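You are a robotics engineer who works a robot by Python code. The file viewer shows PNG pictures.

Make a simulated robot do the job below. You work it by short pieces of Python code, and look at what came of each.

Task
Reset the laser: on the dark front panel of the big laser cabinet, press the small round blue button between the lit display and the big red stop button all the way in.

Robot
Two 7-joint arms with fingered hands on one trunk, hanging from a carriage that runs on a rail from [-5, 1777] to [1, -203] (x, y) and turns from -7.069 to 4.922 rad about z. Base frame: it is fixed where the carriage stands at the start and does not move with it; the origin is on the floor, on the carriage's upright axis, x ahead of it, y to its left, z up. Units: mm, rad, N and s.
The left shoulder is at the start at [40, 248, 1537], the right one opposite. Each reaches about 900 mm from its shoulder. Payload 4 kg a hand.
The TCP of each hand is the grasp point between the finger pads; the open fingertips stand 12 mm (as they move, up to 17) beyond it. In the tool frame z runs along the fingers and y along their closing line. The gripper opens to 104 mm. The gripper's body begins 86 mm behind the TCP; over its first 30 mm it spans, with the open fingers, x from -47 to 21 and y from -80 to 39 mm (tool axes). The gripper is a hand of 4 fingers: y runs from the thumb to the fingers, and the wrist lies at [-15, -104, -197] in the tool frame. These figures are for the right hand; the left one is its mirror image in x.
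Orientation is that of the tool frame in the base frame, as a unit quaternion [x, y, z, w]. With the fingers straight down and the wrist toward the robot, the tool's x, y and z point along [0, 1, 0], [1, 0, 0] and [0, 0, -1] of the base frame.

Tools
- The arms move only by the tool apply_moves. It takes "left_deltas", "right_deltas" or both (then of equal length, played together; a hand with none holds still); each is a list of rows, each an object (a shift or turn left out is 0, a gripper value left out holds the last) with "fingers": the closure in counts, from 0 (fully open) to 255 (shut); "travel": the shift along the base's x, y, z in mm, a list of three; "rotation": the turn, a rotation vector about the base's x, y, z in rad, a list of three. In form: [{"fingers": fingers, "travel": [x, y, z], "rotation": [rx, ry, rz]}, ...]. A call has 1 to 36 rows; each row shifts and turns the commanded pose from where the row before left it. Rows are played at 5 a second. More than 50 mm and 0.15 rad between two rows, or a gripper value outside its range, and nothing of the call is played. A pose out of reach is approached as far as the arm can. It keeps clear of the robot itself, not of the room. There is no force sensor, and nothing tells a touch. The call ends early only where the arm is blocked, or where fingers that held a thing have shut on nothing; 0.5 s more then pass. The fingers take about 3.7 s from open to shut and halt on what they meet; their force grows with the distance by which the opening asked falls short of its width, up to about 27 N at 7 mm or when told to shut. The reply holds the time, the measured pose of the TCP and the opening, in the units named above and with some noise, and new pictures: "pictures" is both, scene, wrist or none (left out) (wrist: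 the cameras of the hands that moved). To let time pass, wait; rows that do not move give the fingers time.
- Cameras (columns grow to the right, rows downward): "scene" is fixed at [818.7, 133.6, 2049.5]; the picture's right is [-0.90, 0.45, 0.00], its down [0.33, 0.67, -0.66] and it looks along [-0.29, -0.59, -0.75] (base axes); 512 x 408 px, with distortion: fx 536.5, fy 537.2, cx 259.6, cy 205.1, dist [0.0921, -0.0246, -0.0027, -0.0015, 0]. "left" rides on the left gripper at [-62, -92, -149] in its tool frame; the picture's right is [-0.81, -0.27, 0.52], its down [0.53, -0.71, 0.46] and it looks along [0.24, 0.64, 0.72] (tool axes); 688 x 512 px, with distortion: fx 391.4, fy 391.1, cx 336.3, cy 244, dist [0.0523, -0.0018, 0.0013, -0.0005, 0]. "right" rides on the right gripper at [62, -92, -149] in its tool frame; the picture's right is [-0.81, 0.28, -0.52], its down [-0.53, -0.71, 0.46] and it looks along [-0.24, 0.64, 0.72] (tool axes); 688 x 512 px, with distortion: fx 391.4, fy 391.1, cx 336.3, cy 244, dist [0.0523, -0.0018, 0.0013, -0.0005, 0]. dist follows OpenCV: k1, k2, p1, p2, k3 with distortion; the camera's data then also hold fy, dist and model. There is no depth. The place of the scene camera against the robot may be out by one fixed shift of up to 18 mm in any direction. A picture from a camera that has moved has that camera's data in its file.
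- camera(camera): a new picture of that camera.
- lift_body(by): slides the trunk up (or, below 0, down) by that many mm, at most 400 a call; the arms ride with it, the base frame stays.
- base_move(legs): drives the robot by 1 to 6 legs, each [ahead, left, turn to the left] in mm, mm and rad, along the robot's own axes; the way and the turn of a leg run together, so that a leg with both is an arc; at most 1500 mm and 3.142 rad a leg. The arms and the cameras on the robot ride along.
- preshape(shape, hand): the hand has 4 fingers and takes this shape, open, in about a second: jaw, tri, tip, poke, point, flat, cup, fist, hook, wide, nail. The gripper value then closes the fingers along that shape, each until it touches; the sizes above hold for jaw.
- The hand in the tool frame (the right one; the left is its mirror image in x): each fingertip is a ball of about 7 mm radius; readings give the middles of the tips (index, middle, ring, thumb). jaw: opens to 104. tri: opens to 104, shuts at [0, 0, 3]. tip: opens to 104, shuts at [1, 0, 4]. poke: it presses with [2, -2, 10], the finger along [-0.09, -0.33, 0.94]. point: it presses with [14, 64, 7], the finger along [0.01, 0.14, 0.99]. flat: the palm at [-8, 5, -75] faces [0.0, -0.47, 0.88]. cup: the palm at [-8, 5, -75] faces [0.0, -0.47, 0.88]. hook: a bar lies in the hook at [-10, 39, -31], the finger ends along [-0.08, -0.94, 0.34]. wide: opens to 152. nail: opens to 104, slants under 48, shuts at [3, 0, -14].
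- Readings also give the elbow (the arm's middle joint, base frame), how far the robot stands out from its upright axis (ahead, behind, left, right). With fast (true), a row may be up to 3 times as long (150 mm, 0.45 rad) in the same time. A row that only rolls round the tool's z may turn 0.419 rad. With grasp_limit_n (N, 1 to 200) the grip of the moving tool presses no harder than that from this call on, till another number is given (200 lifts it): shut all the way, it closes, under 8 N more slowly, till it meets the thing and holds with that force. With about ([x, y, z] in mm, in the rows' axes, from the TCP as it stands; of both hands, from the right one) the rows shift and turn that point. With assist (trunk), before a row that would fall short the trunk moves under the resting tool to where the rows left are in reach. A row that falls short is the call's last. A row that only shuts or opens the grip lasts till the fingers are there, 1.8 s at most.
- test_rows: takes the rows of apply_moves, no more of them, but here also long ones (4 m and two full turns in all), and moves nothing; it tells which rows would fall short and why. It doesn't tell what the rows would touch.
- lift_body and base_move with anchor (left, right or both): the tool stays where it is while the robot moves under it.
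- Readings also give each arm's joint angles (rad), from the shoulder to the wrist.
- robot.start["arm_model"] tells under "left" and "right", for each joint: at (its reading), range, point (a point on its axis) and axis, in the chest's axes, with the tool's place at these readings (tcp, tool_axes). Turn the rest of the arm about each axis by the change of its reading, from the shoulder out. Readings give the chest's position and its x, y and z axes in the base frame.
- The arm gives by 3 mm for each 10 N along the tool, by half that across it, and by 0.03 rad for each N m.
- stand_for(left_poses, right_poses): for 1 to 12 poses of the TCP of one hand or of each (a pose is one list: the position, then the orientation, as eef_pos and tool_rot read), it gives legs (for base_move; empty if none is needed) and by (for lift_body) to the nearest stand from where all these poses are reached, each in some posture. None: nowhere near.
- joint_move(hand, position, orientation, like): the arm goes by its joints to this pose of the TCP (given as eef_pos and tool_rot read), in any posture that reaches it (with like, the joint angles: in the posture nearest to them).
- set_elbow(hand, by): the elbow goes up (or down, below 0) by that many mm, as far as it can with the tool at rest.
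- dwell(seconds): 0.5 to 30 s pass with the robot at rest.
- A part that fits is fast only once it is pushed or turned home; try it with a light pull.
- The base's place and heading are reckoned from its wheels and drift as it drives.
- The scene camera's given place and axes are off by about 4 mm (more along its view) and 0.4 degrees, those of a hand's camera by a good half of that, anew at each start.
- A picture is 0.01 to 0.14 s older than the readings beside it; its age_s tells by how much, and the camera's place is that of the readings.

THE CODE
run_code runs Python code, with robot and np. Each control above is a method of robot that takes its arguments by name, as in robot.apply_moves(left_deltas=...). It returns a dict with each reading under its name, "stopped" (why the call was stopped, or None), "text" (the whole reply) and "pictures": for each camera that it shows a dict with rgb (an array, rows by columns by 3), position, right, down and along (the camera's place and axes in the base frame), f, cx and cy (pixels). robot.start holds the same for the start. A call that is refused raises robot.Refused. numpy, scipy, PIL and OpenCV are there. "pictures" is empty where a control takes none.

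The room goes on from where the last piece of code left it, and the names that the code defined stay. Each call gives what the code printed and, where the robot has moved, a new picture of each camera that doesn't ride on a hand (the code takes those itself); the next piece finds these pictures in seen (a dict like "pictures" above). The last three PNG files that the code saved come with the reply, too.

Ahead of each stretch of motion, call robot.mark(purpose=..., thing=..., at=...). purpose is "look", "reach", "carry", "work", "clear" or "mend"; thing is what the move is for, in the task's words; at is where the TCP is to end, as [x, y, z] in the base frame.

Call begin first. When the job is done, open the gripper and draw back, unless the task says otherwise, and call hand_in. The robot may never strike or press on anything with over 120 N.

Request:
begin()

```text
The code runs in /workdir/runs/start0.
t: 0.0
left_eef_pos: [535.3, -46.0, 1510.1]
left_tool_rot: [0.707, 0.707, 0.0, 0.0]
left_gripper_width: 103.4
left_shape: jaw
left_fingertips: [[-6.4, 58.2, 3.9], [11.0, 59.1, 4.4], [28.2, 61.0, -0.2], [0.9, -58.9, 1.5]]
left_joint angles: [2.107, 0.262, -1.707, 1.625, 1.456, -1.412, 1.381]
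left_elbow: [319.7, 301.5, 1698.3]
right_eef_pos: [275.2, -415.3, 1490.4]
right_tool_rot: [0.708, 0.707, 0.0, 0.001]
right_gripper_width: 103.6
right_shape: jaw
right_fingertips: [[5.9, 57.9, 3.0], [-10.2, 59.1, 4.3], [-27.7, 59.0, 0.1], [-0.3, -58.5, 2.3]]
right_joint angles: [1.421, 2.328, -0.876, 2.51, 1.932, -1.194, 0.3]
right_elbow: [-159.7, -497.5, 1586.9]
trunk travel left (down, up): [-659.0, 104.0]
robot x, y, heading: [1.1, 2.5, -0.0]
stands out: [611.0, 237.0, 367.0, 577.0]
chest position: [-0.5, 0.6, 1537.8]
chest axes: [[1.0, 0.0, 0.0], [0.0, 1.0, 0.0], [0.0, 0.0, 1.0]]
at 0 s; pictures: scene
```

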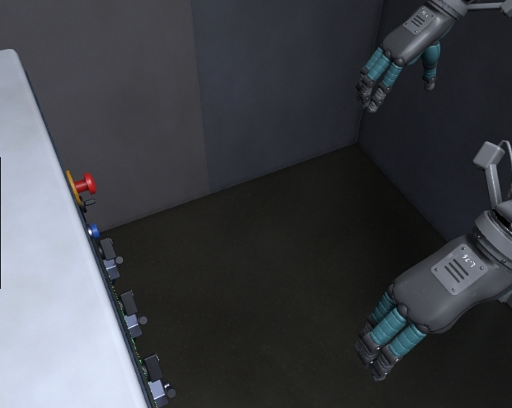

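```python
from PIL import Image
print(robot.start.keys())
print(robot.start['arm_model'])
P={}
for c in ['scene','left','right']:
    r=robot.camera(camera=c)
    p=r['pictures'][c]; P[c]=p
    print(c,{k:v for k,v in p.items() if k!='rgb'})
    im=Image.fromarray(p['rgb'])
    if c=='scene': im=im.resize((1280,1020),Image.LANCZOS)
    im.save(c+'.png')
```

```text
dict_keys(['stopped', 'text', 't', 'left_eef_pos', 'left_tool_rot', 'left_gripper_width', 'left_shape', 'left_fingertips', 'left_joint angles', 'left_elbow', 'right_eef_pos', 'right_tool_rot', 'right_gripper_width', 'right_shape', 'right_fingertips', 'right_joint angles', 'right_elbow', 'trunk travel left (down, up)', 'robot x, y, heading', 'stands out', 'chest position', 'chest axes', 'pictures', 'arm_model'])
{'left': {'at': [2.10714, 0.26197, -1.70763, 1.62508, 1.45491, -1.41249, 1.37968], 'range': [[-1.15192, 2.96706], [-0.40143, 2.56563], [-2.56563, 2.56563], [0.03491, 2.51327], [-2.86234, 2.86234], [-2.00713, 2.00713], [-3.00197, 3.00197]], 'point': [[40.0, 176.5, 0.0], [40.0, 248.3, 0.0], [120.8, 273.5, 48.1], [318.3, 302.9, 160.6], [371.8, 200.2, 174.3], [430.4, -31.6, 171.3], [463.5, -31.6, 127.3]], 'axis': [[0.0, -1.0, 0.0], [-0.5111, 0.0, 0.8595], [-0.8302, -0.259, -0.4936], [0.4759, 0.1318, -0.8696], [-0.2448, 0.9695, 0.0129], [-0.784, -0.1901, -0.5909], [-0.6019, -0.0001, 0.7986]], 'slides': [False, False, False, False, False, False, False], 'tcp': [534.8, -46.6, -26.0], 'tool_axes': [[-0.0002, 1.0, 0.0], [1.0, 0.0002, 0.0], [0.0, 0.0, -1.0]]}, 'right': {'at': [1.42017, 2.32757, -0.87668, 2.50996, 1.93243, -1.19433, 0.3002], 'range': [[-1.15192, 2.96706], [-0.40143, 2.56563], [-2.56563, 2.56563], [0.03491, 2.51327], [-2.86234, 2.86234], [-2.00713, 2.00713], [-3.00197, 3.00197]], 'point': [[40.0,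 -176.5, 0.0], [40.0, -248.3, 0.0], [-26.1, -319.0, 10.0], [-160.3, -500.4, 50.3], [-51.8, -495.8, 92.9], [170.6, -430.0, 150.4], [203.7, -430.0, 106.5]], 'axis': [[0.0, -1.0, 0.0], [-0.1501, 0.0, -0.9887], [-0.6788, -0.727, 0.103], [-0.3444, 0.4392, 0.8298], [0.9308, 0.2752, 0.2407], [0.2365, -0.9553, 0.1775], [0.6014, 0.0004, -0.7989]], 'slides': [False, False, False, False, False, False, False], 'tcp': [275.0, -414.9, -46.9], 'tool_axes': [[-0.0002, 1.0, 0.0004], [1.0, 0.0002, -0.0005], [-0.0005, 0.0004, -1.0]]}}
scene {'position': array([ 818.7,  133.6, 2049.5]), 'right': array([-0.8953,  0.4454,  0.    ]), 'down': array([ 0.3342,  0.6718, -0.661 ]), 'along': array([-0.2944, -0.5918, -0.7504]), 'f': 536.5, 'cx': 259.6, 'cy': 205.1, 'fy': 537.2, 'dist': array([ 0.0921, -0.0246, -0.0027, -0.0015,  0.    ]), 'model': 'radial', 'age_s': 0.099}
left {'position': array([ 443.6, -107.1, 1660.3]), 'right': array([-0.2755, -0.8104, -0.517 ]), 'down': array([-0.7134,  0.5328, -0.455 ]), 'along': array([ 0.6443,  0.2434, -0.725 ]), 'f': 391.4, 'cx': 336.3, 'cy': 244.0, 'fy': 391.1, 'dist': array([ 0.0523, -0.0018,  0.0013, -0.0005,  0.    ]), 'model': 'radial', 'age_s': 0.047}
right {'position': array([ 184.1, -352.6, 1639. ]), 'right': array([ 0.2738, -0.811 ,  0.517 ]), 'down': array([-0.7137, -0.5317, -0.4561]), 'along': array([ 0.6447, -0.244 , -0.7244]), 'f': 391.4, 'cx': 336.3, 'cy': 244.0, 'fy': 391.1, 'dist': array([ 0.0523, -0.0018,  0.0013, -0.0005,  0.    ]), 'model': 'radial', 'age_s': 0.036}
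at 0 s; pictures: scene.png, left.png, right.png
```

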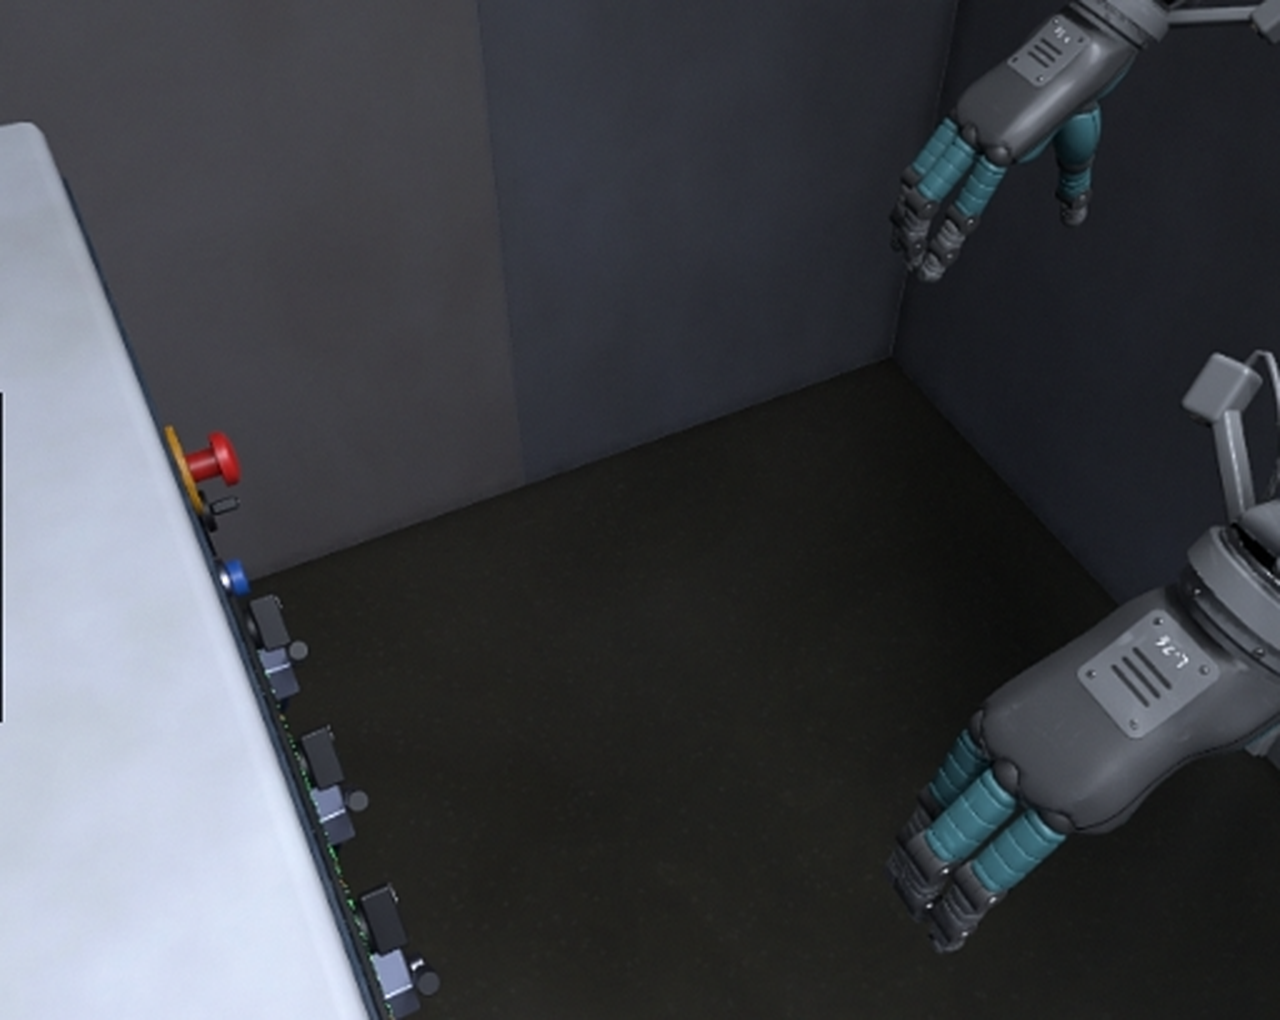

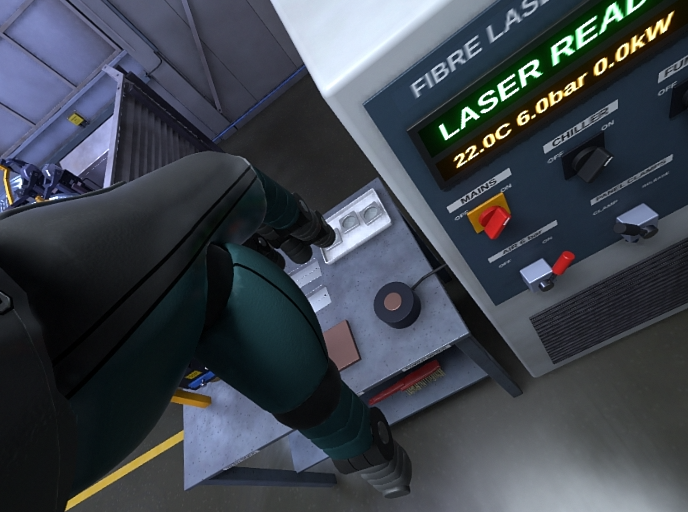

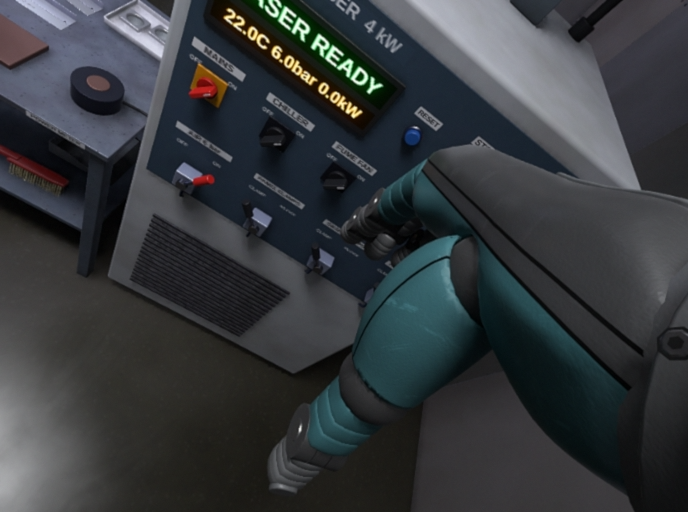

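```python
import cv2
def crop(p,box,s,name):
    im=Image.fromarray(p['rgb']).crop(box); im=im.resize((im.width*s,im.height*s),Image.BICUBIC); im.save(name)
def ray(p,u,v):
    K=np.array([[p['f'],0,p['cx']],[0,p['fy'],p['cy']],[0,0,1]])
    x,y=cv2.undistortPoints(np.array([[[u,v]]],float),K,np.array(p['dist'])).ravel()
    d=p['right']*x+p['down']*y+p['along']; return np.array(p['position'],float),d/np.linalg.norm(d)
def proj(p,X):
    K=np.array([[p['f'],0,p['cx']],[0,p['fy'],p['cy']],[0,0,1]])
    d=np.array(X,float)-p['position']; c=np.array([d@p['right'],d@p['down'],d@p['along']])
    return cv2.projectPoints(c.reshape(1,3),np.zeros(3),np.zeros(3),K,np.array(p['dist']))[0].ravel()
def tri(rs):
    A=sum(np.eye(3)-np.outer(d,d) for o,d in rs); b=sum((np.eye(3)-np.outer(d,d))@o for o,d in rs)
    X=np.linalg.solve(A,b); return X,[float(np.linalg.norm(np.cross(X-o,d))) for o,d in rs]
crop(P['scene'],(50,150,150,290),8,'a.png')
crop(P['right'],(330,60,510,220),6,'b.png')
crop(P['left'],(400,60,688,320),4,'c.png')
```

```text
at 0 s; pictures: a.png, b.png, c.png
```

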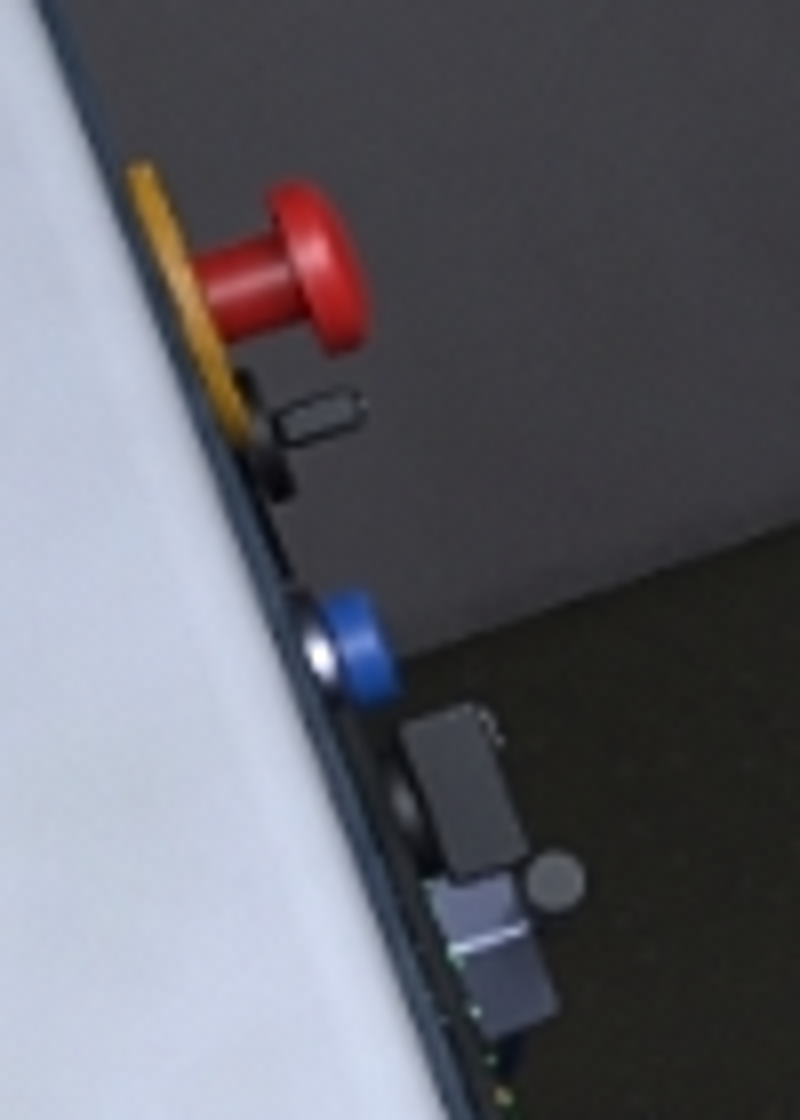

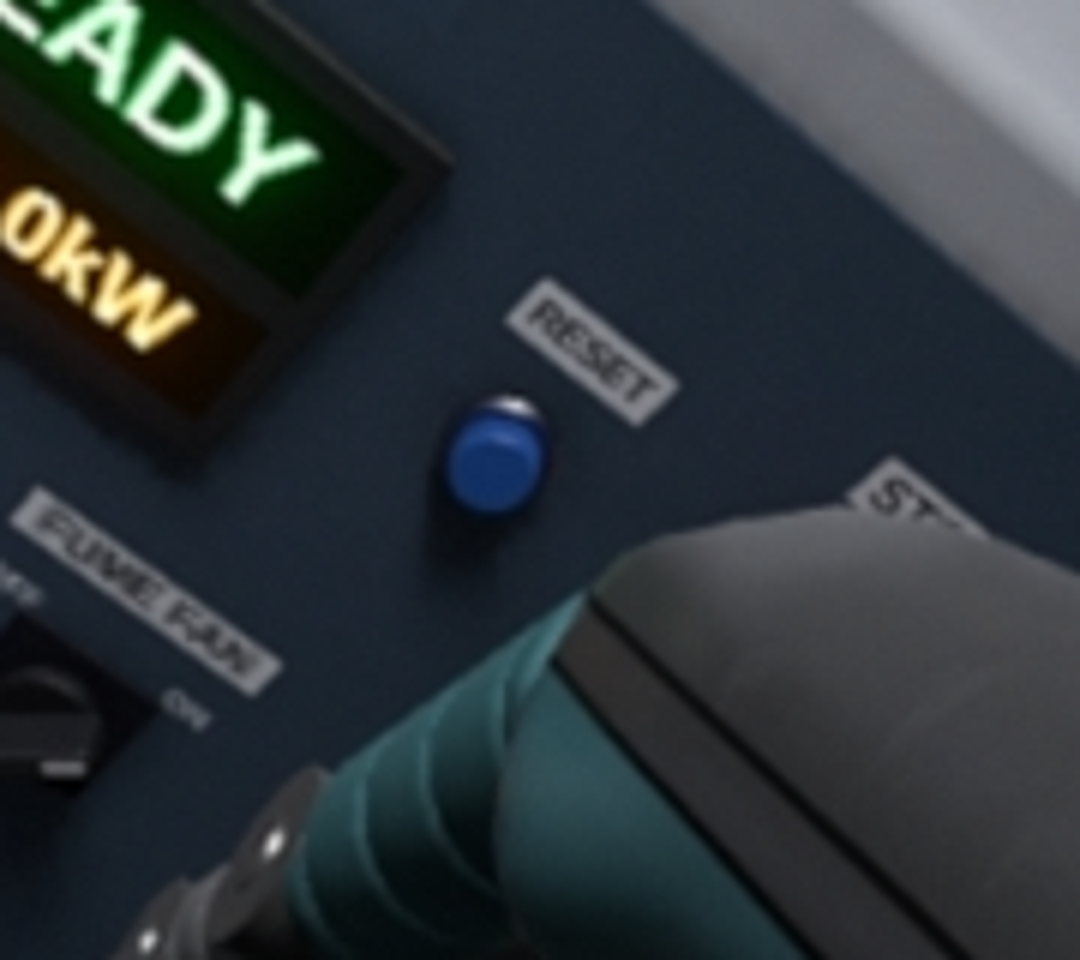

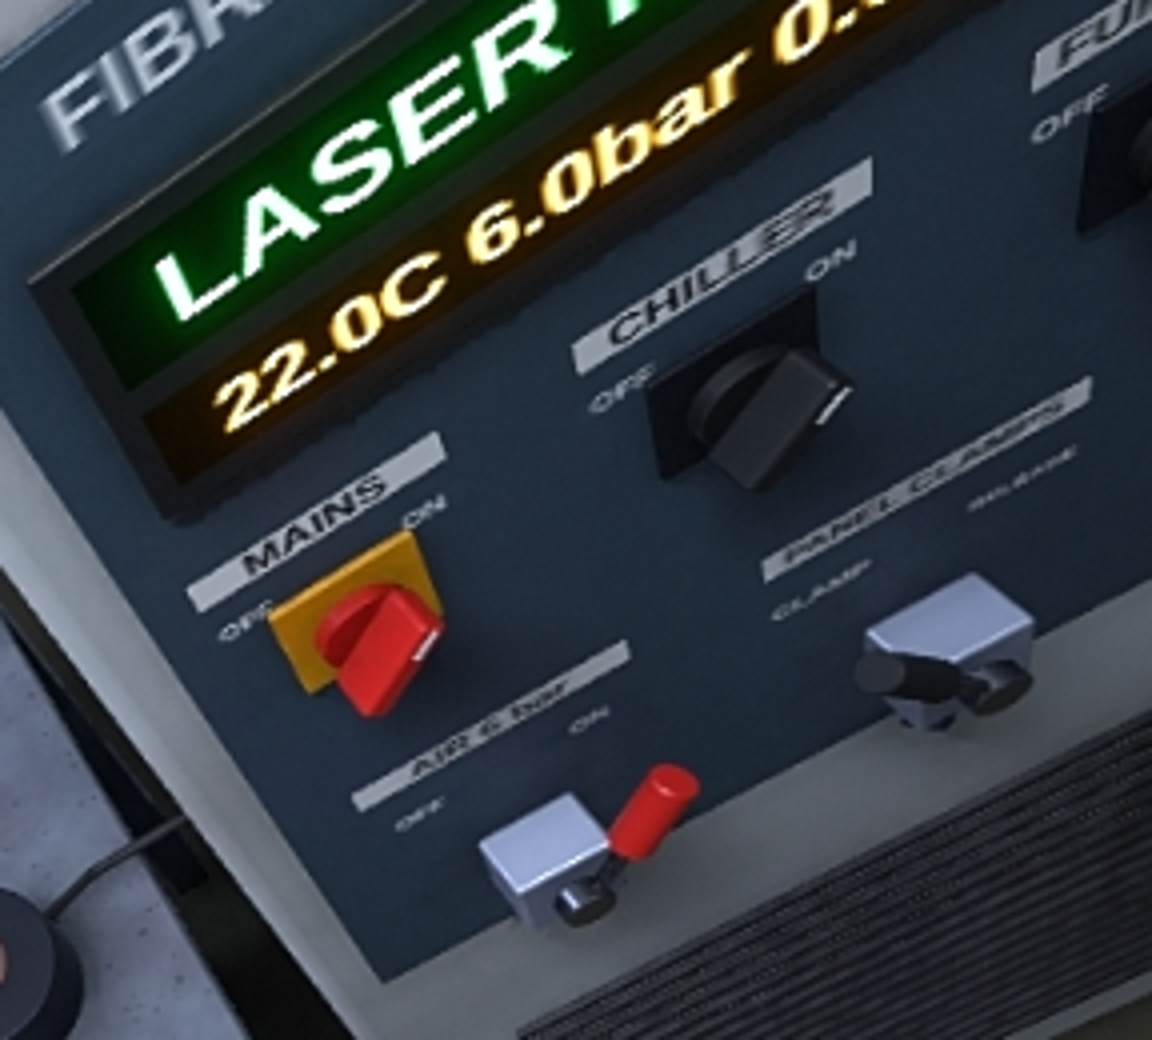

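```python
def cp(box,s,u,v): return (box[0]+(u+.5)/s-.5, box[1]+(v+.5)/s-.5)
sb=cp((50,150),8,383,640); rb=cp((330,60),6,492,470)
print(sb,rb,tri([ray(P['scene'],*sb),ray(P['right'],*rb)]))
crop(P['right'],(140,0,400,260),4,'b.png')
```

```text
(97.4375, 229.5625) (411.5833333333333, 137.91666666666669) (array([ 807.15301507, -535.03798093, 1291.0428062 ]), [4.934436225573771, 4.934436225573829])
at 0 s; pictures: b.png
```

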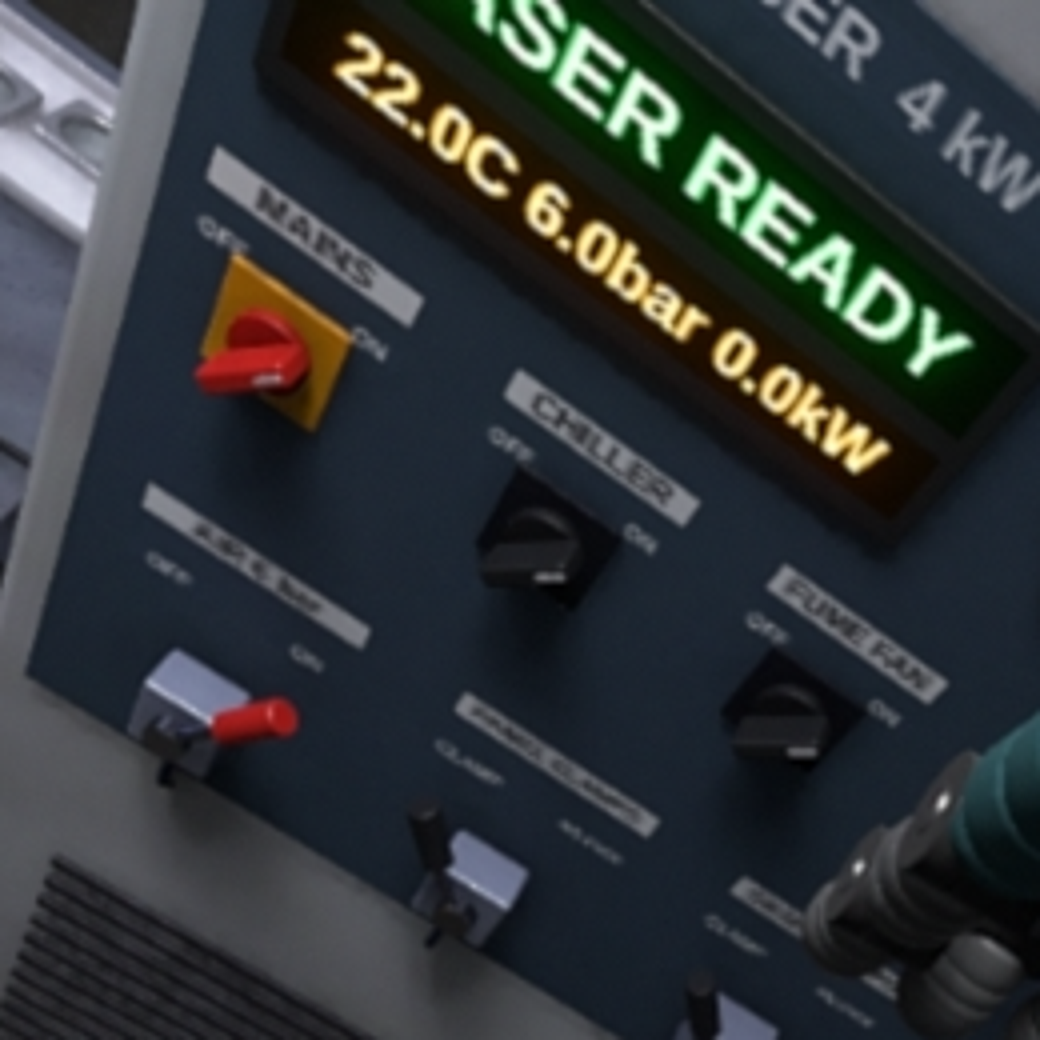

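```python
pairs={'mainsTL':((187,588),(218,146)),'mainsBL':((201,613),(206,180)),'mainsTR':((438,431),(425,298)),'mainsBR':((446,458),(411,327)),
'chTL':((572,346),(519,369)),'chBL':((579,375),(503,398)),'chTR':((872,157),(702,502)),'chBR':((872,192),(685,527)),
'airTL':((351,795),(150,483)),'airBR':((631,657),(361,649)),'pcTL':((763,562),(467,692)),'pcTR':((1092,377),(661,821)),
'panelBL':((386,982),(26,674)),'fumeBL':((1032,92),(766,588)),'fumeTL':((1037,52),(785,563))}
pts=[]
for k,(l,r) in pairs.items():
    X,e=tri([ray(P['left'],*cp((400,60),4,*l)),ray(P['right'],*cp((140,0),4,*r))]); pts.append(X); print(k,X.round(1),np.round(e,1))
pts=np.array(pts); c=pts.mean(0); n=np.linalg.svd(pts-c)[2][2]; n*=np.sign(n[0]); print(c,n,((pts-c)@n).round(1))
def hit(r,c,n): o,d=r; return o+d*((c-o)@n)/(d@n)
for nm,uv in [('resetTL',(547,279)),('resetTR',(680,385)),('resetBR',(638,427)),('resetBL',(504,320)),('btn',(492,470))]:
    print(nm,hit(ray(P['right'],*cp((330,60),6,*uv)),c,n).round(1))
# scene: edge of the panel is horizontal
r1=ray(P['scene'],*cp((0,0),2.5,63,178)); r2=ray(P['scene'],*cp((0,0),2.5,366,1015))
m=np.cross(r1[1],r2[1]); h=np.cross(m,[0,0,1]); print(h/np.linalg.norm(h))
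```

```text
mainsTL [ 818.5 -128.6 1174.7] [1.9 1.9]
mainsBL [ 818.3 -128.1 1156.8] [1.7 1.7]
mainsTR [ 818.8 -229.6 1175. ] [2.6 2.6]
mainsBR [ 819.6 -229.3 1157.2] [2.2 2.2]
chTL [ 819.5 -279.3 1174.2] [2.3 2.3]
chBL [ 820.1 -279.5 1156. ] [1.5 1.5]
chTR [ 819.9 -380.7 1174.8] [2.6 2.6]
chBR [ 820.6 -381.2 1157. ] [2.2 2.2]
airTL [ 818.9 -143.4  975.6] [2. 2.]
airBR [ 819.3 -275.1  958.5] [1.9 1.9]
pcTL [ 819.3 -335.1  976.2] [2.8 2.8]
pcTR [ 820.2 -466.3  975.6] [2.9 2.9]
panelBL [ 817.8 -110.4  774.6] [2.1 2.1]
fumeBL [ 820.1 -430.6 1157.3] [1.4 1.4]
fumeTL [ 818.8 -429.8 1176.4] [2. 2.]
[ 819.33123394 -281.79804215 1087.99270816] [ 0.99998833  0.00470727 -0.00108741] [-0.2 -0.4 -0.4  0.4  0.1  0.7  0.   0.8  0.4  0.2 -0.1  0.2 -0.4 -0.
 -1.3]
resetTL [ 820.7 -507.2 1335.9]
resetTR [ 820.9 -557.2 1336.3]
resetBR [ 820.9 -557.7 1318.8]
resetBL [ 820.6 -506.3 1318.7]
btn [ 820.7 -535.5 1279.7]
[-0.00355639 -0.99999368  0.        ]
at 0 s; pictures: none, as the robot has not moved
```

```python
from scipy.spatial.transform import Rotation as R
def avg(cam,N=6):
    ps=[robot.camera(camera=cam)['pictures'][cam] for _ in range(N)]
    p=dict(ps[0]); p['rgb']=np.mean([q['rgb'].astype(float) for q in ps],0).round().astype(np.uint8)
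    for k in ['position','right','down','along']: p[k]=np.mean([q[k] for q in ps],0)
    return p
S0=avg('scene'); crop(S0,(72,210,116,250),24,'a.png')
for nm,uv in [('stop top',(345,255)),('stop base',(178,305)),('yel1',(128,168)),('yel2',(232,452)),('blue top',(383,640)),('blue base',(335,650)),('bezel base',(295,660))]:
    print(nm,hit(ray(S0,*cp((50,150),8,*uv)),np.array([0,0,1291.]),np.array([0,0,1.])).round(1))
R0=R.from_quat(robot.start['right_tool_rot']); p0=np.array(robot.start['right_eef_pos'])
Rb=R.from_matrix(np.array([[0,1,0],[0,0,1],[1,0,0]]).T)
fd=np.array([-0.09,-0.33,0.94]); fd/=np.linalg.norm(fd)
def ori(roll,frac):
    ax=np.cross(fd,[0,0,1]); a=np.arcsin(np.linalg.norm(ax)); ax/=np.linalg.norm(ax)
    return R.from_rotvec([np.radians(roll),0,0])*Rb*R.from_rotvec(ax*a*frac)
B=np.array([802,-532,1290.])
for roll in [0,45,70,90,110]:
  for frac in [0,0.5,1]:
    Rt=ori(roll,frac); t=B-Rt.apply([2,-2,10])
    rows=[{'travel':list(t-[70,0,0]-p0),'rotation':list((Rt*R0.inv()).as_rotvec())},{'travel':[90,0,0]}]
    w=t+Rt.apply([-15,-104,-197])
    print(roll,frac,round(np.degrees((Rt*R0.inv()).magnitude())),w.round(),round(np.linalg.norm(w-[40,-248,1537])),robot.test_rows(right_deltas=rows)['text'])
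```

```text
stop top [ 783.8 -663.1 1291. ]
stop base [ 823.4 -664.  1291. ]
yel1 [ 822.9 -715.3 1291. ]
yel2 [ 823.7 -612.  1291. ]
blue top [ 807.9 -541.6 1291. ]
blue base [ 818.1 -543.5 1291. ]
bezel base [ 826.7 -544.6 1291. ]
0 0 90 [ 595. -549. 1188.] 721 right hand would fall short: row 1, 2 (row 1: joint 7 at its end (1 is at the shoulder); short by 73.0 mm and 0.227 rad; the last pose is in reach with the trunk moved by -150.0 mm; with assist the robot looks for a place from which the rows are in reach)
right fingertips at the last pose, as now bent (base frame): [[815.0, -527.0, 1350.0], [816.0, -544.0, 1351.0], [812.0, -561.0, 1351.0], [814.0, -534.0, 1233.0]]
0 0.5 100 [ 616. -558. 1155.] 758 right hand would fall short: row 1, 2 (row 1: joint 4 at its end (1 is at the shoulder); short by 471.0 mm and 1.623 rad; the last pose is in reach with the trunk moved by -300.0 mm; with assist the robot looks for a place from which the rows are in reach)
right fingertips at the last pose, as now bent (base frame): [[805.0, -528.0, 1348.0], [806.0, -545.0, 1349.0], [803.0, -562.0, 1348.0], [823.0, -534.0, 1232.0]]
0 1 109 [ 643. -566. 1126.] 796 right hand would fall short: row 1, 2 (row 1: joint 4 at its end (1 is at the shoulder); short by 484.0 mm and 1.833 rad; no clear posture reaches the last pose from here; with assist the robot looks for a place from which the rows are in reach)
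right fingertips at the last pose, as now bent (base frame): [[795.0, -529.0, 1344.0], [797.0, -546.0, 1346.0], [795.0, -563.0, 1345.0], [833.0, -534.0, 1233.0]]
45 0 98 [ 595. -472. 1206.] 684 right hand would fall short: row 1, 2 (row 1: joint 3, 7 at its end (1 is at the shoulder); short by 142.0 mm and 0.489 rad; the last pose is in reach with the trunk moved by -50.0 mm; with assist the robot looks for a place from which the rows are in reach)
right fingertips at the last pose, as now bent (base frame): [[815.0, -571.0, 1335.0], [816.0, -584.0, 1324.0], [812.0, -596.0, 1312.0], [814.0, -493.0, 1248.0]]
45 0.5 108 [ 616. -455. 1176.] 711 right hand would fall short: row 1, 2 (row 1: joint 3, 7 at its end (1 is at the shoulder); short by 156.0 mm and 0.576 rad; the last pose is in reach with the trunk moved by -150.0 mm; with assist the robot looks for a place from which the rows are in reach)
right fingertips at the last pose, as now bent (base frame): [[805.0, -570.0, 1333.0], [806.0, -583.0, 1322.0], [803.0, -595.0, 1310.0], [823.0, -493.0, 1248.0]]
45 1 117 [ 643. -440. 1150.] 742 right hand would fall short: row 1, 2 (row 1: joint 4 at its end (1 is at the shoulder); short by 480.0 mm and 1.955 rad; the last pose is in reach with the trunk moved by -200.0 mm; with assist the robot looks for a place from which the rows are in reach)
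right fingertips at the last pose, as now bent (base frame): [[795.0, -568.0, 1330.0], [797.0, -581.0, 1319.0], [795.0, -593.0, 1306.0], [833.0, -493.0, 1249.0]]
70 0 109 [ 595. -442. 1239.] 659 right hand would fall short: row 1, 2 (row 1: joint 3, 7 at its end (1 is at the shoulder); short by 151.0 mm and 0.576 rad; another posture of the arm reaches the last pose; with assist the robot looks for a place from which the rows are in reach)
right fingertips at the last pose, as now bent (base frame): [[815.0, -587.0, 1314.0], [816.0, -593.0, 1298.0], [812.0, -599.0, 1283.0], [814.0, -479.0, 1268.0]]
70 0.5 117 [ 616. -414. 1219.] 678 right hand would fall short: row 1, 2 (row 1: joint 3, 7 at its end (1 is at the shoulder); short by 163.0 mm and 0.663 rad; the last pose is in reach with the trunk moved by -50.0 mm; with assist the robot looks for a place from which the rows are in reach)
right fingertips at the last pose, as now bent (base frame): [[805.0, -585.0, 1313.0], [806.0, -592.0, 1297.0], [803.0, -597.0, 1281.0], [823.0, -478.0, 1268.0]]
70 1 126 [ 643. -389. 1202.] 704 right hand would fall short: row 1, 2 (row 1: joint 4 at its end (1 is at the shoulder); short by 459.0 mm and 2.007 rad; the last pose is in reach with the trunk moved by -100.0 mm; with assist the robot looks for a place from which the rows are in reach)
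right fingertips at the last pose, as now bent (base frame): [[795.0, -582.0, 1311.0], [797.0, -589.0, 1295.0], [795.0, -594.0, 1279.0], [833.0, -479.0, 1269.0]]
90 0 120 [ 595. -430. 1273.] 641 right hand would fall short: row 1, 2 (row 1: joint 3, 7 at its end (1 is at the shoulder); short by 154.0 mm and 0.628 rad; another posture of the arm reaches the last pose; with assist the robot looks for a place from which the rows are in reach)
right fingertips at the last pose, as now bent (base frame): [[815.0, -592.0, 1294.0], [816.0, -593.0, 1277.0], [812.0, -593.0, 1260.0], [814.0, -475.0, 1288.0]]
90 0.5 127 [ 616. -397. 1264.] 655 right hand would fall short: row 1, 2 (row 1: joint 3, 7 at its end (1 is at the shoulder); short by 163.0 mm and 0.716 rad; another posture of the arm reaches the last pose; with assist the robot looks for a place from which the rows are in reach)
right fingertips at the last pose, as now bent (base frame): [[805.0, -590.0, 1293.0], [806.0, -591.0, 1276.0], [803.0, -590.0, 1259.0], [823.0, -474.0, 1287.0]]
90 1 135 [ 643. -368. 1256.] 676 right hand would fall short: row 1, 2 (row 1: joint 7 at its end (1 is at the shoulder); short by 172.0 mm and 0.803 rad; the last pose is in reach with the trunk moved by -50.0 mm; with assist the robot looks for a place from which the rows are in reach)
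right fingertips at the last pose, as now bent (base frame): [[795.0, -586.0, 1292.0], [797.0, -587.0, 1275.0], [795.0, -586.0, 1258.0], [833.0, -475.0, 1288.0]]
110 0 132 [ 595. -430. 1309.] 627 right hand would fall short: row 1, 2 (row 1: joint 7 at its end (1 is at the shoulder); short by 154.0 mm and 0.698 rad; another posture of the arm reaches the last pose; with assist the robot looks for a place from which the rows are in reach)
right fingertips at the last pose, as now bent (base frame): [[815.0, -589.0, 1273.0], [816.0, -585.0, 1257.0], [812.0, -579.0, 1241.0], [814.0, -477.0, 1307.0]]
110 0.5 138 [ 616. -396. 1312.] 636 right hand would fall short: row 1, 2 (row 1: joint 3, 7 at its end (1 is at the shoulder); short by 160.0 mm and 0.768 rad; another posture of the arm reaches the last pose; with assist the robot looks for a place from which the rows are in reach)
right fingertips at the last pose, as now bent (base frame): [[805.0, -587.0, 1273.0], [806.0, -583.0, 1257.0], [803.0, -576.0, 1241.0], [823.0, -477.0, 1307.0]]
110 1 144 [ 643. -366. 1314.] 653 right hand would fall short: row 1, 2 (row 1: joint 7 at its end (1 is at the shoulder); short by 168.0 mm and 0.838 rad; another posture of the arm reaches the last pose; with assist the robot looks for a place from which the rows are in reach)
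right fingertips at the last pose, as now bent (base frame): [[795.0, -583.0, 1274.0], [797.0, -579.0, 1257.0], [795.0, -572.0, 1241.0], [833.0, -478.0, 1307.0]]
at 0 s; pictures: scene, a.png
```

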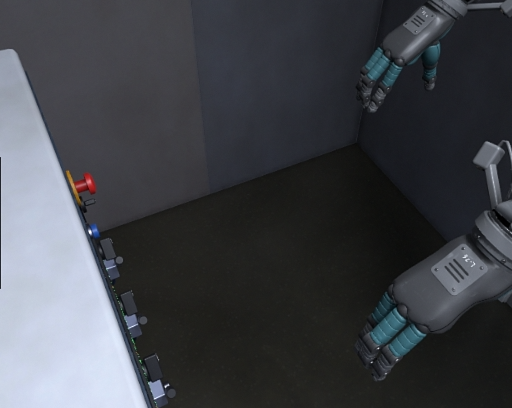

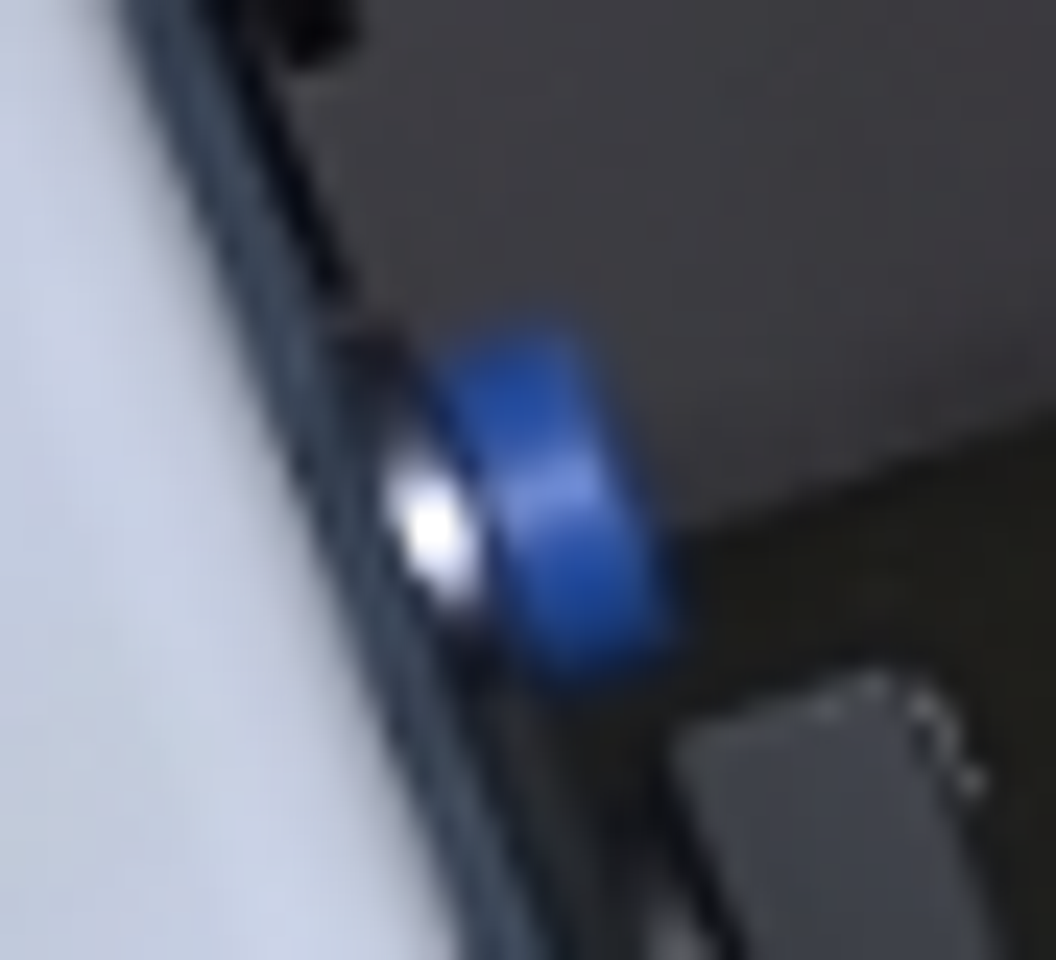

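```python
from scipy.optimize import least_squares
M=robot.start['arm_model']['right']; at=np.array(M['at']); rng=np.array(M['range'])
def fk(q,chest=np.array([0,0,1537.5])):
    Rm=np.eye(3); t=np.zeros(3); pts=[]
    for i in range(7):
        p=np.array(M['point'][i]); a=np.array(M['axis'][i]); a=a/np.linalg.norm(a)
        pts.append(Rm@p+t+chest)
        Ri=R.from_rotvec(a*(q[i]-at[i])).as_matrix()
        t=t+Rm@(p-Ri@p); Rm=Rm@Ri
    return Rm@np.array(M['tcp'])+t+chest, R.from_matrix(Rm@np.array(M['tool_axes']).T), pts
def ik(t,Rt,q0,dz=0,w=1.0):
    ch=np.array([0,0,1537.5+dz])
    def f(q):
        p,r,_=fk(q,ch); return np.r_[p-t,300*(r*Rt.inv()).as_rotvec(),w*(q-q0)]
    s=least_squares(f,np.clip(q0,rng[:,0]+.011,rng[:,1]-.011),bounds=(rng[:,0]+.01,rng[:,1]-.01))
    return s.x,np.linalg.norm(s.fun[:6])
print(at.round(2))
for dz in [0,-150,-300]:
 for roll in [0,45,70,90]:
  for frac in [0,0.5]:
    Rt=ori(roll,frac); t=B+[15,0,0]-Rt.apply([2,-2,10])
    q,e=ik(t,Rt,at,dz)
    if e<2: print(dz,roll,frac,q.round(2),round(e,1),round(np.linalg.norm(q-at),2),fk(q,np.array([0,0,1537.5+dz]))[2][3].round())
```

```text
[ 1.42  2.33 -0.88  2.51  1.93 -1.19  0.3 ]
0 70 0 [ 0.93  0.49 -0.92  0.47  1.81  0.75  0.56] 0.1 3.41 [ 290. -380. 1375.]
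0 90 0 [ 0.86  0.57 -0.79  0.73  2.22  0.68  0.36] 0.0 3.19 [ 271. -404. 1368.]
0 90 0.5 [ 0.93  0.42 -0.75  0.54  2.12  0.83  0.42] 0.0 3.45 [ 297. -362. 1373.]
-150 0 0 [ 1.18  0.67 -1.34  0.41  1.19  0.97  0.33] 0.1 3.56 [ 295. -426. 1290.]
-150 70 0 [ 0.97  0.76 -0.89  1.02  2.33  0.77 -0.02] 0.0 2.99 [ 258. -456. 1262.]
-150 70 0.5 [ 0.96  0.62 -0.79  0.89  2.14  0.91  0.05] 0.0 3.2 [ 279. -419. 1246.]
-150 90 0 [ 1.05  0.81 -0.99  1.1   2.75  0.83 -0.01] 0.0 3.05 [ 259. -466. 1282.]
-150 90 0.5 [ 1.01  0.66 -0.84  1.01  2.58  0.98 -0.01] 0.0 3.23 [ 280. -430. 1262.]
-300 0 0 [ 1.31  0.88 -1.2   0.8   1.19  0.64  0.18] 0.0 3.01 [ 264. -481. 1191.]
-300 0 0.5 [ 1.37  0.71 -1.32  0.46  1.14  0.94  0.38] 0.1 3.5 [ 301. -438. 1191.]
-300 45 0 [ 1.32  0.91 -1.23  1.07 -0.84 -0.71  2.94] 0.1 4.37 [ 257. -487. 1193.]
-300 45 0.5 [ 1.08  0.71 -0.73  0.96 -1.28 -0.73  2.99] 0.2 4.79 [ 280. -443. 1135.]
-300 70 0 [ 1.19  0.84 -0.89  1.15 -0.45 -0.77  2.73] 0.0 3.99 [ 265. -473. 1169.]
-300 70 0.5 [ 1.34  0.8  -1.19  1.07 -0.52 -0.99  2.99] 0.0 4.22 [ 282. -461. 1191.]
-300 90 0 [ 1.07  0.66 -0.46  1.16  2.85  0.85 -0.64] 0.0 3.29 [ 285. -436. 1134.]
-300 90 0.5 [ 1.27  0.73 -0.92  1.09  2.84  1.06 -0.27] 0.0 3.29 [ 292. -446. 1179.]
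at 0 s; pictures: none, as the robot has not moved
```

```python
Bf=hit(ray(P['right'],*rb),np.array([802.5,0,0]),np.array([1.,0,0])); print(Bf)
B=np.array([802.5,-531,1290.])
Rt=ori(85,0.0); tip=np.array([2,-2,10.])
pre=B-[60,0,0]-Rt.apply(tip)
qe,e=ik(B+[15,0,0]-Rt.apply(tip),Rt,at); qp,e2=ik(pre,Rt,qe); print(pre,qp.round(2),qe.round(2),e,e2)
prev=None; rows=[]
for s in np.linspace(0,1,21):
    q=at+(qp-at)*s; p,r,pts=fk(q)
    print(round(s,2),p.round(),pts[3].round(),(p+r.apply([62,-92,-149])).round())
    if prev: rows.append({'travel':list(p-prev[0]),'rotation':list((r*prev[1].inv()).as_rotvec())})
    prev=(p,r)
print(max(np.linalg.norm(r['travel']) for r in rows),max(np.linalg.norm(r['rotation']) for r in rows))
print(robot.test_rows(right_deltas=rows+[{'travel':[80,0,0]}])['text'])
for uv in [(100,232),(357,143),(445,240)]: print(hit(ray(S0,*uv),np.zeros(3),np.array([0,0,1.])).round())
```

```text
[ 802.5        -530.2793902  1289.99619385]
[ 732.5        -533.16670088 1288.18192209] [ 0.6   0.8  -0.75  1.19  2.31  0.86  0.25] [ 0.87  0.55 -0.8   0.68  2.1   0.69  0.4 ] 0.027683135482535877 0.006943522696713636
0.0 [ 275. -415. 1491.] [-160. -500. 1588.] [ 183. -353. 1640.]
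0.05 [ 311. -407. 1506.] [-139. -515. 1592.] [ 204. -360. 1651.]
0.1 [ 347. -399. 1522.] [-116. -529. 1595.] [ 227. -367. 1660.]
0.15 [ 382. -391. 1538.] [ -93. -540. 1596.] [ 250. -374. 1668.]
0.2 [ 416. -384. 1553.] [ -68. -550. 1594.] [ 274. -381. 1674.]
0.25 [ 449. -379. 1568.] [ -44. -559. 1590.] [ 299. -388. 1677.]
0.3 [ 482. -375. 1581.] [ -20. -565. 1585.] [ 325. -395. 1678.]
0.35 [ 513. -375. 1592.] [   4. -570. 1577.] [ 350. -402. 1676.]
0.4 [ 545. -377. 1600.] [  28. -573. 1567.] [ 376. -409. 1672.]
0.45 [ 575. -382. 1605.] [  50. -574. 1556.] [ 402. -416. 1664.]
0.5 [ 604. -391. 1605.] [  72. -573. 1542.] [ 428. -423. 1652.]
0.55 [ 633. -402. 1600.] [  93. -570. 1527.] [ 453. -430. 1637.]
0.6 [ 659. -415. 1590.] [ 112. -565. 1511.] [ 476. -436. 1618.]
0.65 [ 683. -431. 1573.] [ 129. -559. 1493.] [ 499. -441. 1595.]
0.7 [ 705. -448. 1550.] [ 145. -550. 1474.] [ 520. -445. 1568.]
0.75 [ 723. -465. 1520.] [ 159. -540. 1454.] [ 538. -449. 1538.]
0.8 [ 736. -483. 1484.] [ 170. -529. 1434.] [ 554. -450. 1504.]
0.85 [ 745. -499. 1442.] [ 180. -515. 1413.] [ 567. -450. 1468.]
0.9 [ 747. -513. 1395.] [ 187. -500. 1392.] [ 577. -448. 1428.]
0.95 [ 743. -525. 1343.] [ 192. -484. 1372.] [ 582. -443. 1386.]
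1.0 [ 733. -533. 1288.] [ 195. -466. 1352.] [ 584. -436. 1342.]
56.599772878572686 0.13279452289515392
every row is in reach
right fingertips at the last pose, as now bent (base frame): [[815.0, -590.0, 1299.0], [816.0, -593.0, 1282.0], [812.0, -594.0, 1265.0], [814.0, -474.0, 1283.0]]
[  783. -1671.     0.]
[ -685. -1655.     0.]
[-679. -889.    0.]
at 0 s; pictures: scene
```

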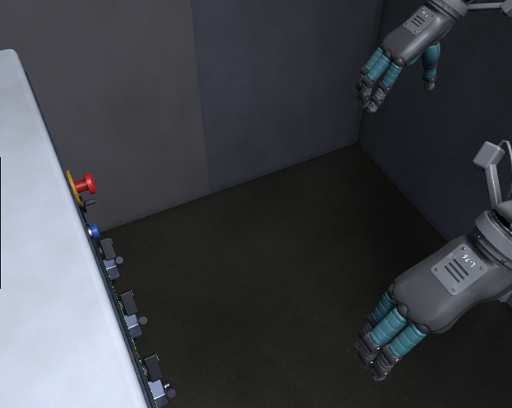

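```python
N=20
s=np.linspace(0,1,N+1); u=0.35*s+0.65*(3*s**2-2*s**3)
pa,Ra,_=fk(at)
c1=pa+(pre-pa)*0.4; c2=pre-[110,-12,-15]
bez=lambda u:(1-u)**3*pa+3*u*(1-u)**2*c1+3*u*u*(1-u)*c2+u**3*pre
path=[bez(x) for x in u]
def f(x):
    Q=np.vstack([at,x.reshape(-1,7),qp]); F=[fk(q) for q in Q]
    res=[F[i][0]-path[i] for i in range(1,N)]
    du=np.diff(u)[:,None]
    rv=np.array([(F[i+1][1]*F[i][1].inv()).as_rotvec() for i in range(N)])
    return np.r_[np.ravel(res),np.ravel(3*np.diff(Q,axis=0)/np.sqrt(du)),np.ravel(3*rv/np.sqrt(du))]
sol=least_squares(f,np.ravel([at+(qp-at)*x for x in u[1:-1]]),bounds=(np.tile(rng[:,0],N-1),np.tile(rng[:,1],N-1)),max_nfev=15)
Q=np.vstack([at,sol.x.reshape(-1,7),qp]); F=[fk(q) for q in Q]
rows=[{'travel':[float(v) for v in path[i+1]-path[i]],'rotation':[float(v) for v in (F[i+1][1]*F[i][1].inv()).as_rotvec()]} for i in range(N)]
for i in range(N): print(Q[i+1].round(2),path[i+1].round(),round(np.linalg.norm(rows[i]['travel']),1),np.round(rows[i]['rotation'],3))
print(robot.test_rows(right_deltas=rows+[{'travel':[80,0,0]}])['text'])
```

```text
[ 1.38  2.31 -0.9   2.48  1.93 -1.14  0.3 ] [ 287. -418. 1485.] 13.7 [ 0.037 -0.005 -0.006]
[ 1.33  2.29 -0.93  2.44  1.93 -1.07  0.3 ] [ 304. -423. 1477.] 19.1 [ 0.05  -0.009 -0.01 ]
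[ 1.26  2.26 -0.96  2.39  1.93 -0.99  0.31] [ 325. -428. 1468.] 23.8 [ 0.061 -0.015 -0.016]
[ 1.19  2.22 -0.99  2.34  1.94 -0.88  0.31] [ 349. -435. 1456.] 27.9 [ 0.068 -0.023 -0.023]
[ 1.12  2.17 -1.02  2.27  1.95 -0.77  0.31] [ 377. -443. 1443.] 31.2 [ 0.073 -0.032 -0.031]
[ 1.04  2.12 -1.05  2.2   1.97 -0.65  0.31] [ 406. -451. 1428.] 33.8 [ 0.076 -0.041 -0.04 ]
[ 0.96  2.06 -1.06  2.13  2.   -0.51  0.31] [ 437. -460. 1413.] 35.6 [ 0.077 -0.049 -0.05 ]
[ 0.89  1.98 -1.07  2.06  2.04 -0.38  0.31] [ 468. -469. 1396.] 36.6 [ 0.077 -0.057 -0.059]
[ 0.82  1.91 -1.08  1.99  2.08 -0.24  0.32] [ 500. -478. 1380.] 36.7 [ 0.076 -0.065 -0.068]
[ 0.75  1.82 -1.07  1.91  2.11 -0.1   0.32] [ 531. -487. 1365.] 36.2 [ 0.075 -0.071 -0.076]
[ 0.69  1.73 -1.06  1.84  2.15  0.04  0.32] [ 561. -496. 1350.] 34.8 [ 0.074 -0.077 -0.083]
[ 0.64  1.62 -1.04  1.77  2.19  0.17  0.32] [ 590. -504. 1336.] 32.9 [ 0.073 -0.081 -0.09 ]
[ 0.6   1.51 -1.01  1.69  2.22  0.3   0.32] [ 617. -511. 1324.] 30.4 [ 0.072 -0.083 -0.096]
[ 0.56  1.4  -0.98  1.61  2.25  0.43  0.32] [ 642. -517. 1314.] 27.5 [ 0.071 -0.082 -0.101]
[ 0.55  1.28 -0.93  1.53  2.27  0.53  0.31] [ 665. -522. 1306.] 24.3 [ 0.069 -0.078 -0.104]
[ 0.54  1.16 -0.89  1.45  2.29  0.63  0.29] [ 684. -526. 1299.] 21.0 [ 0.067 -0.068 -0.104]
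[ 0.55  1.04 -0.85  1.38  2.3   0.71  0.28] [ 701. -529. 1295.] 17.6 [ 0.062 -0.056 -0.099]
[ 0.56  0.94 -0.81  1.3   2.3   0.78  0.27] [ 714. -531. 1291.] 14.2 [ 0.056 -0.043 -0.088]
[ 0.58  0.86 -0.78  1.24  2.31  0.82  0.26] [ 725. -532. 1289.] 10.9 [ 0.047 -0.03  -0.073]
[ 0.6   0.8  -0.75  1.19  2.31  0.86  0.25] [ 732. -533. 1288.] 7.5 [ 0.035 -0.019 -0.053]
every row is in reach
right fingertips at the last pose, as now bent (base frame): [[815.0, -590.0, 1299.0], [816.0, -593.0, 1282.0], [812.0, -594.0, 1265.0], [814.0, -474.0, 1283.0]]
at 0 s; pictures: scene
```

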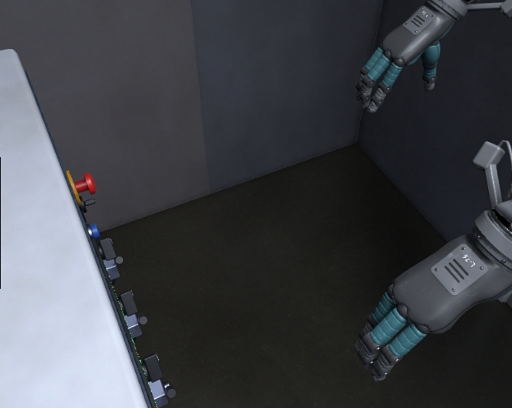

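```python
print(max(np.linalg.norm(r['rotation']) for r in rows))
assert max(np.linalg.norm(r['rotation']) for r in rows)<0.15
robot.mark(purpose='reach',thing='small round blue button',at=[float(v) for v in pre])
r=robot.preshape(shape='poke',hand='right'); print(r['right_fingertips'],r['right_eef_pos'],r['stopped'])
tt=robot.test_rows(right_deltas=rows)['text']; print(tt)
if tt.startswith('every'):
    r=robot.apply_moves(right_deltas=rows,pictures='both'); print(r['text'])
    W1=avg('right',4); S1=avg('scene',4)
    crop(W1,(0,0,688,512),2,'b.png'); crop(S1,(50,140,250,300),6,'a.png')
```

```text
0.1482206096071009
[[1.2, 6.2, 5.1], [-8.7, -3.4, -41.7], [-25.5, -7.2, -49.9], [9.6, 0.9, -38.1]] [275.1, -415.3, 1490.5] None
every row is in reach
right fingertips at the last pose, as now bent (base frame): [[737.0, -539.0, 1289.0], [690.0, -531.0, 1279.0], [682.0, -528.0, 1262.0], [694.0, -533.0, 1298.0]]
t: 7.1
left_eef_pos: [535.3, -46.0, 1510.1]
left_tool_rot: [0.707, 0.707, 0.0, 0.0]
left_gripper_width: 103.4
left_shape: jaw
left_fingertips: [[-6.4, 58.2, 3.9], [11.0, 59.1, 4.4], [28.2, 61.0, -0.2], [0.9, -58.9, 1.5]]
left_joint angles: [2.108, 0.262, -1.71, 1.625, 1.456, -1.412, 1.381]
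left_elbow: [319.7, 301.5, 1698.3]
right_eef_pos: [732.0, -531.7, 1287.5]
right_tool_rot: [0.706, 0.032, 0.707, 0.032]
right_gripper_width: 0.1
right_shape: poke
right_fingertips: [[2.9, 1.5, 3.2], [-8.6, -4.3, -46.4], [-25.4, -6.9, -55.0], [5.9, -3.2, -40.8]]
right_joint angles: [0.585, 0.785, -0.714, 1.189, 2.288, 0.845, 0.237]
right_elbow: [192.9, -465.4, 1347.0]
right joints allow a turn about the tool's z of: [0.524, -1.396]
trunk travel left (down, up): [-659.0, 104.0]
robot x, y, heading: [1.1, 2.5, -0.0]
stands out: [745.0, 94.0, 367.0, 577.0]
chest position: [-0.5, 0.6, 1538.1]
chest axes: [[1.0, 0.0, 0.0], [0.0, 1.0, 0.0], [0.0, 0.0, 1.0]]
at 7 s; pictures: scene, b.png, a.png
```

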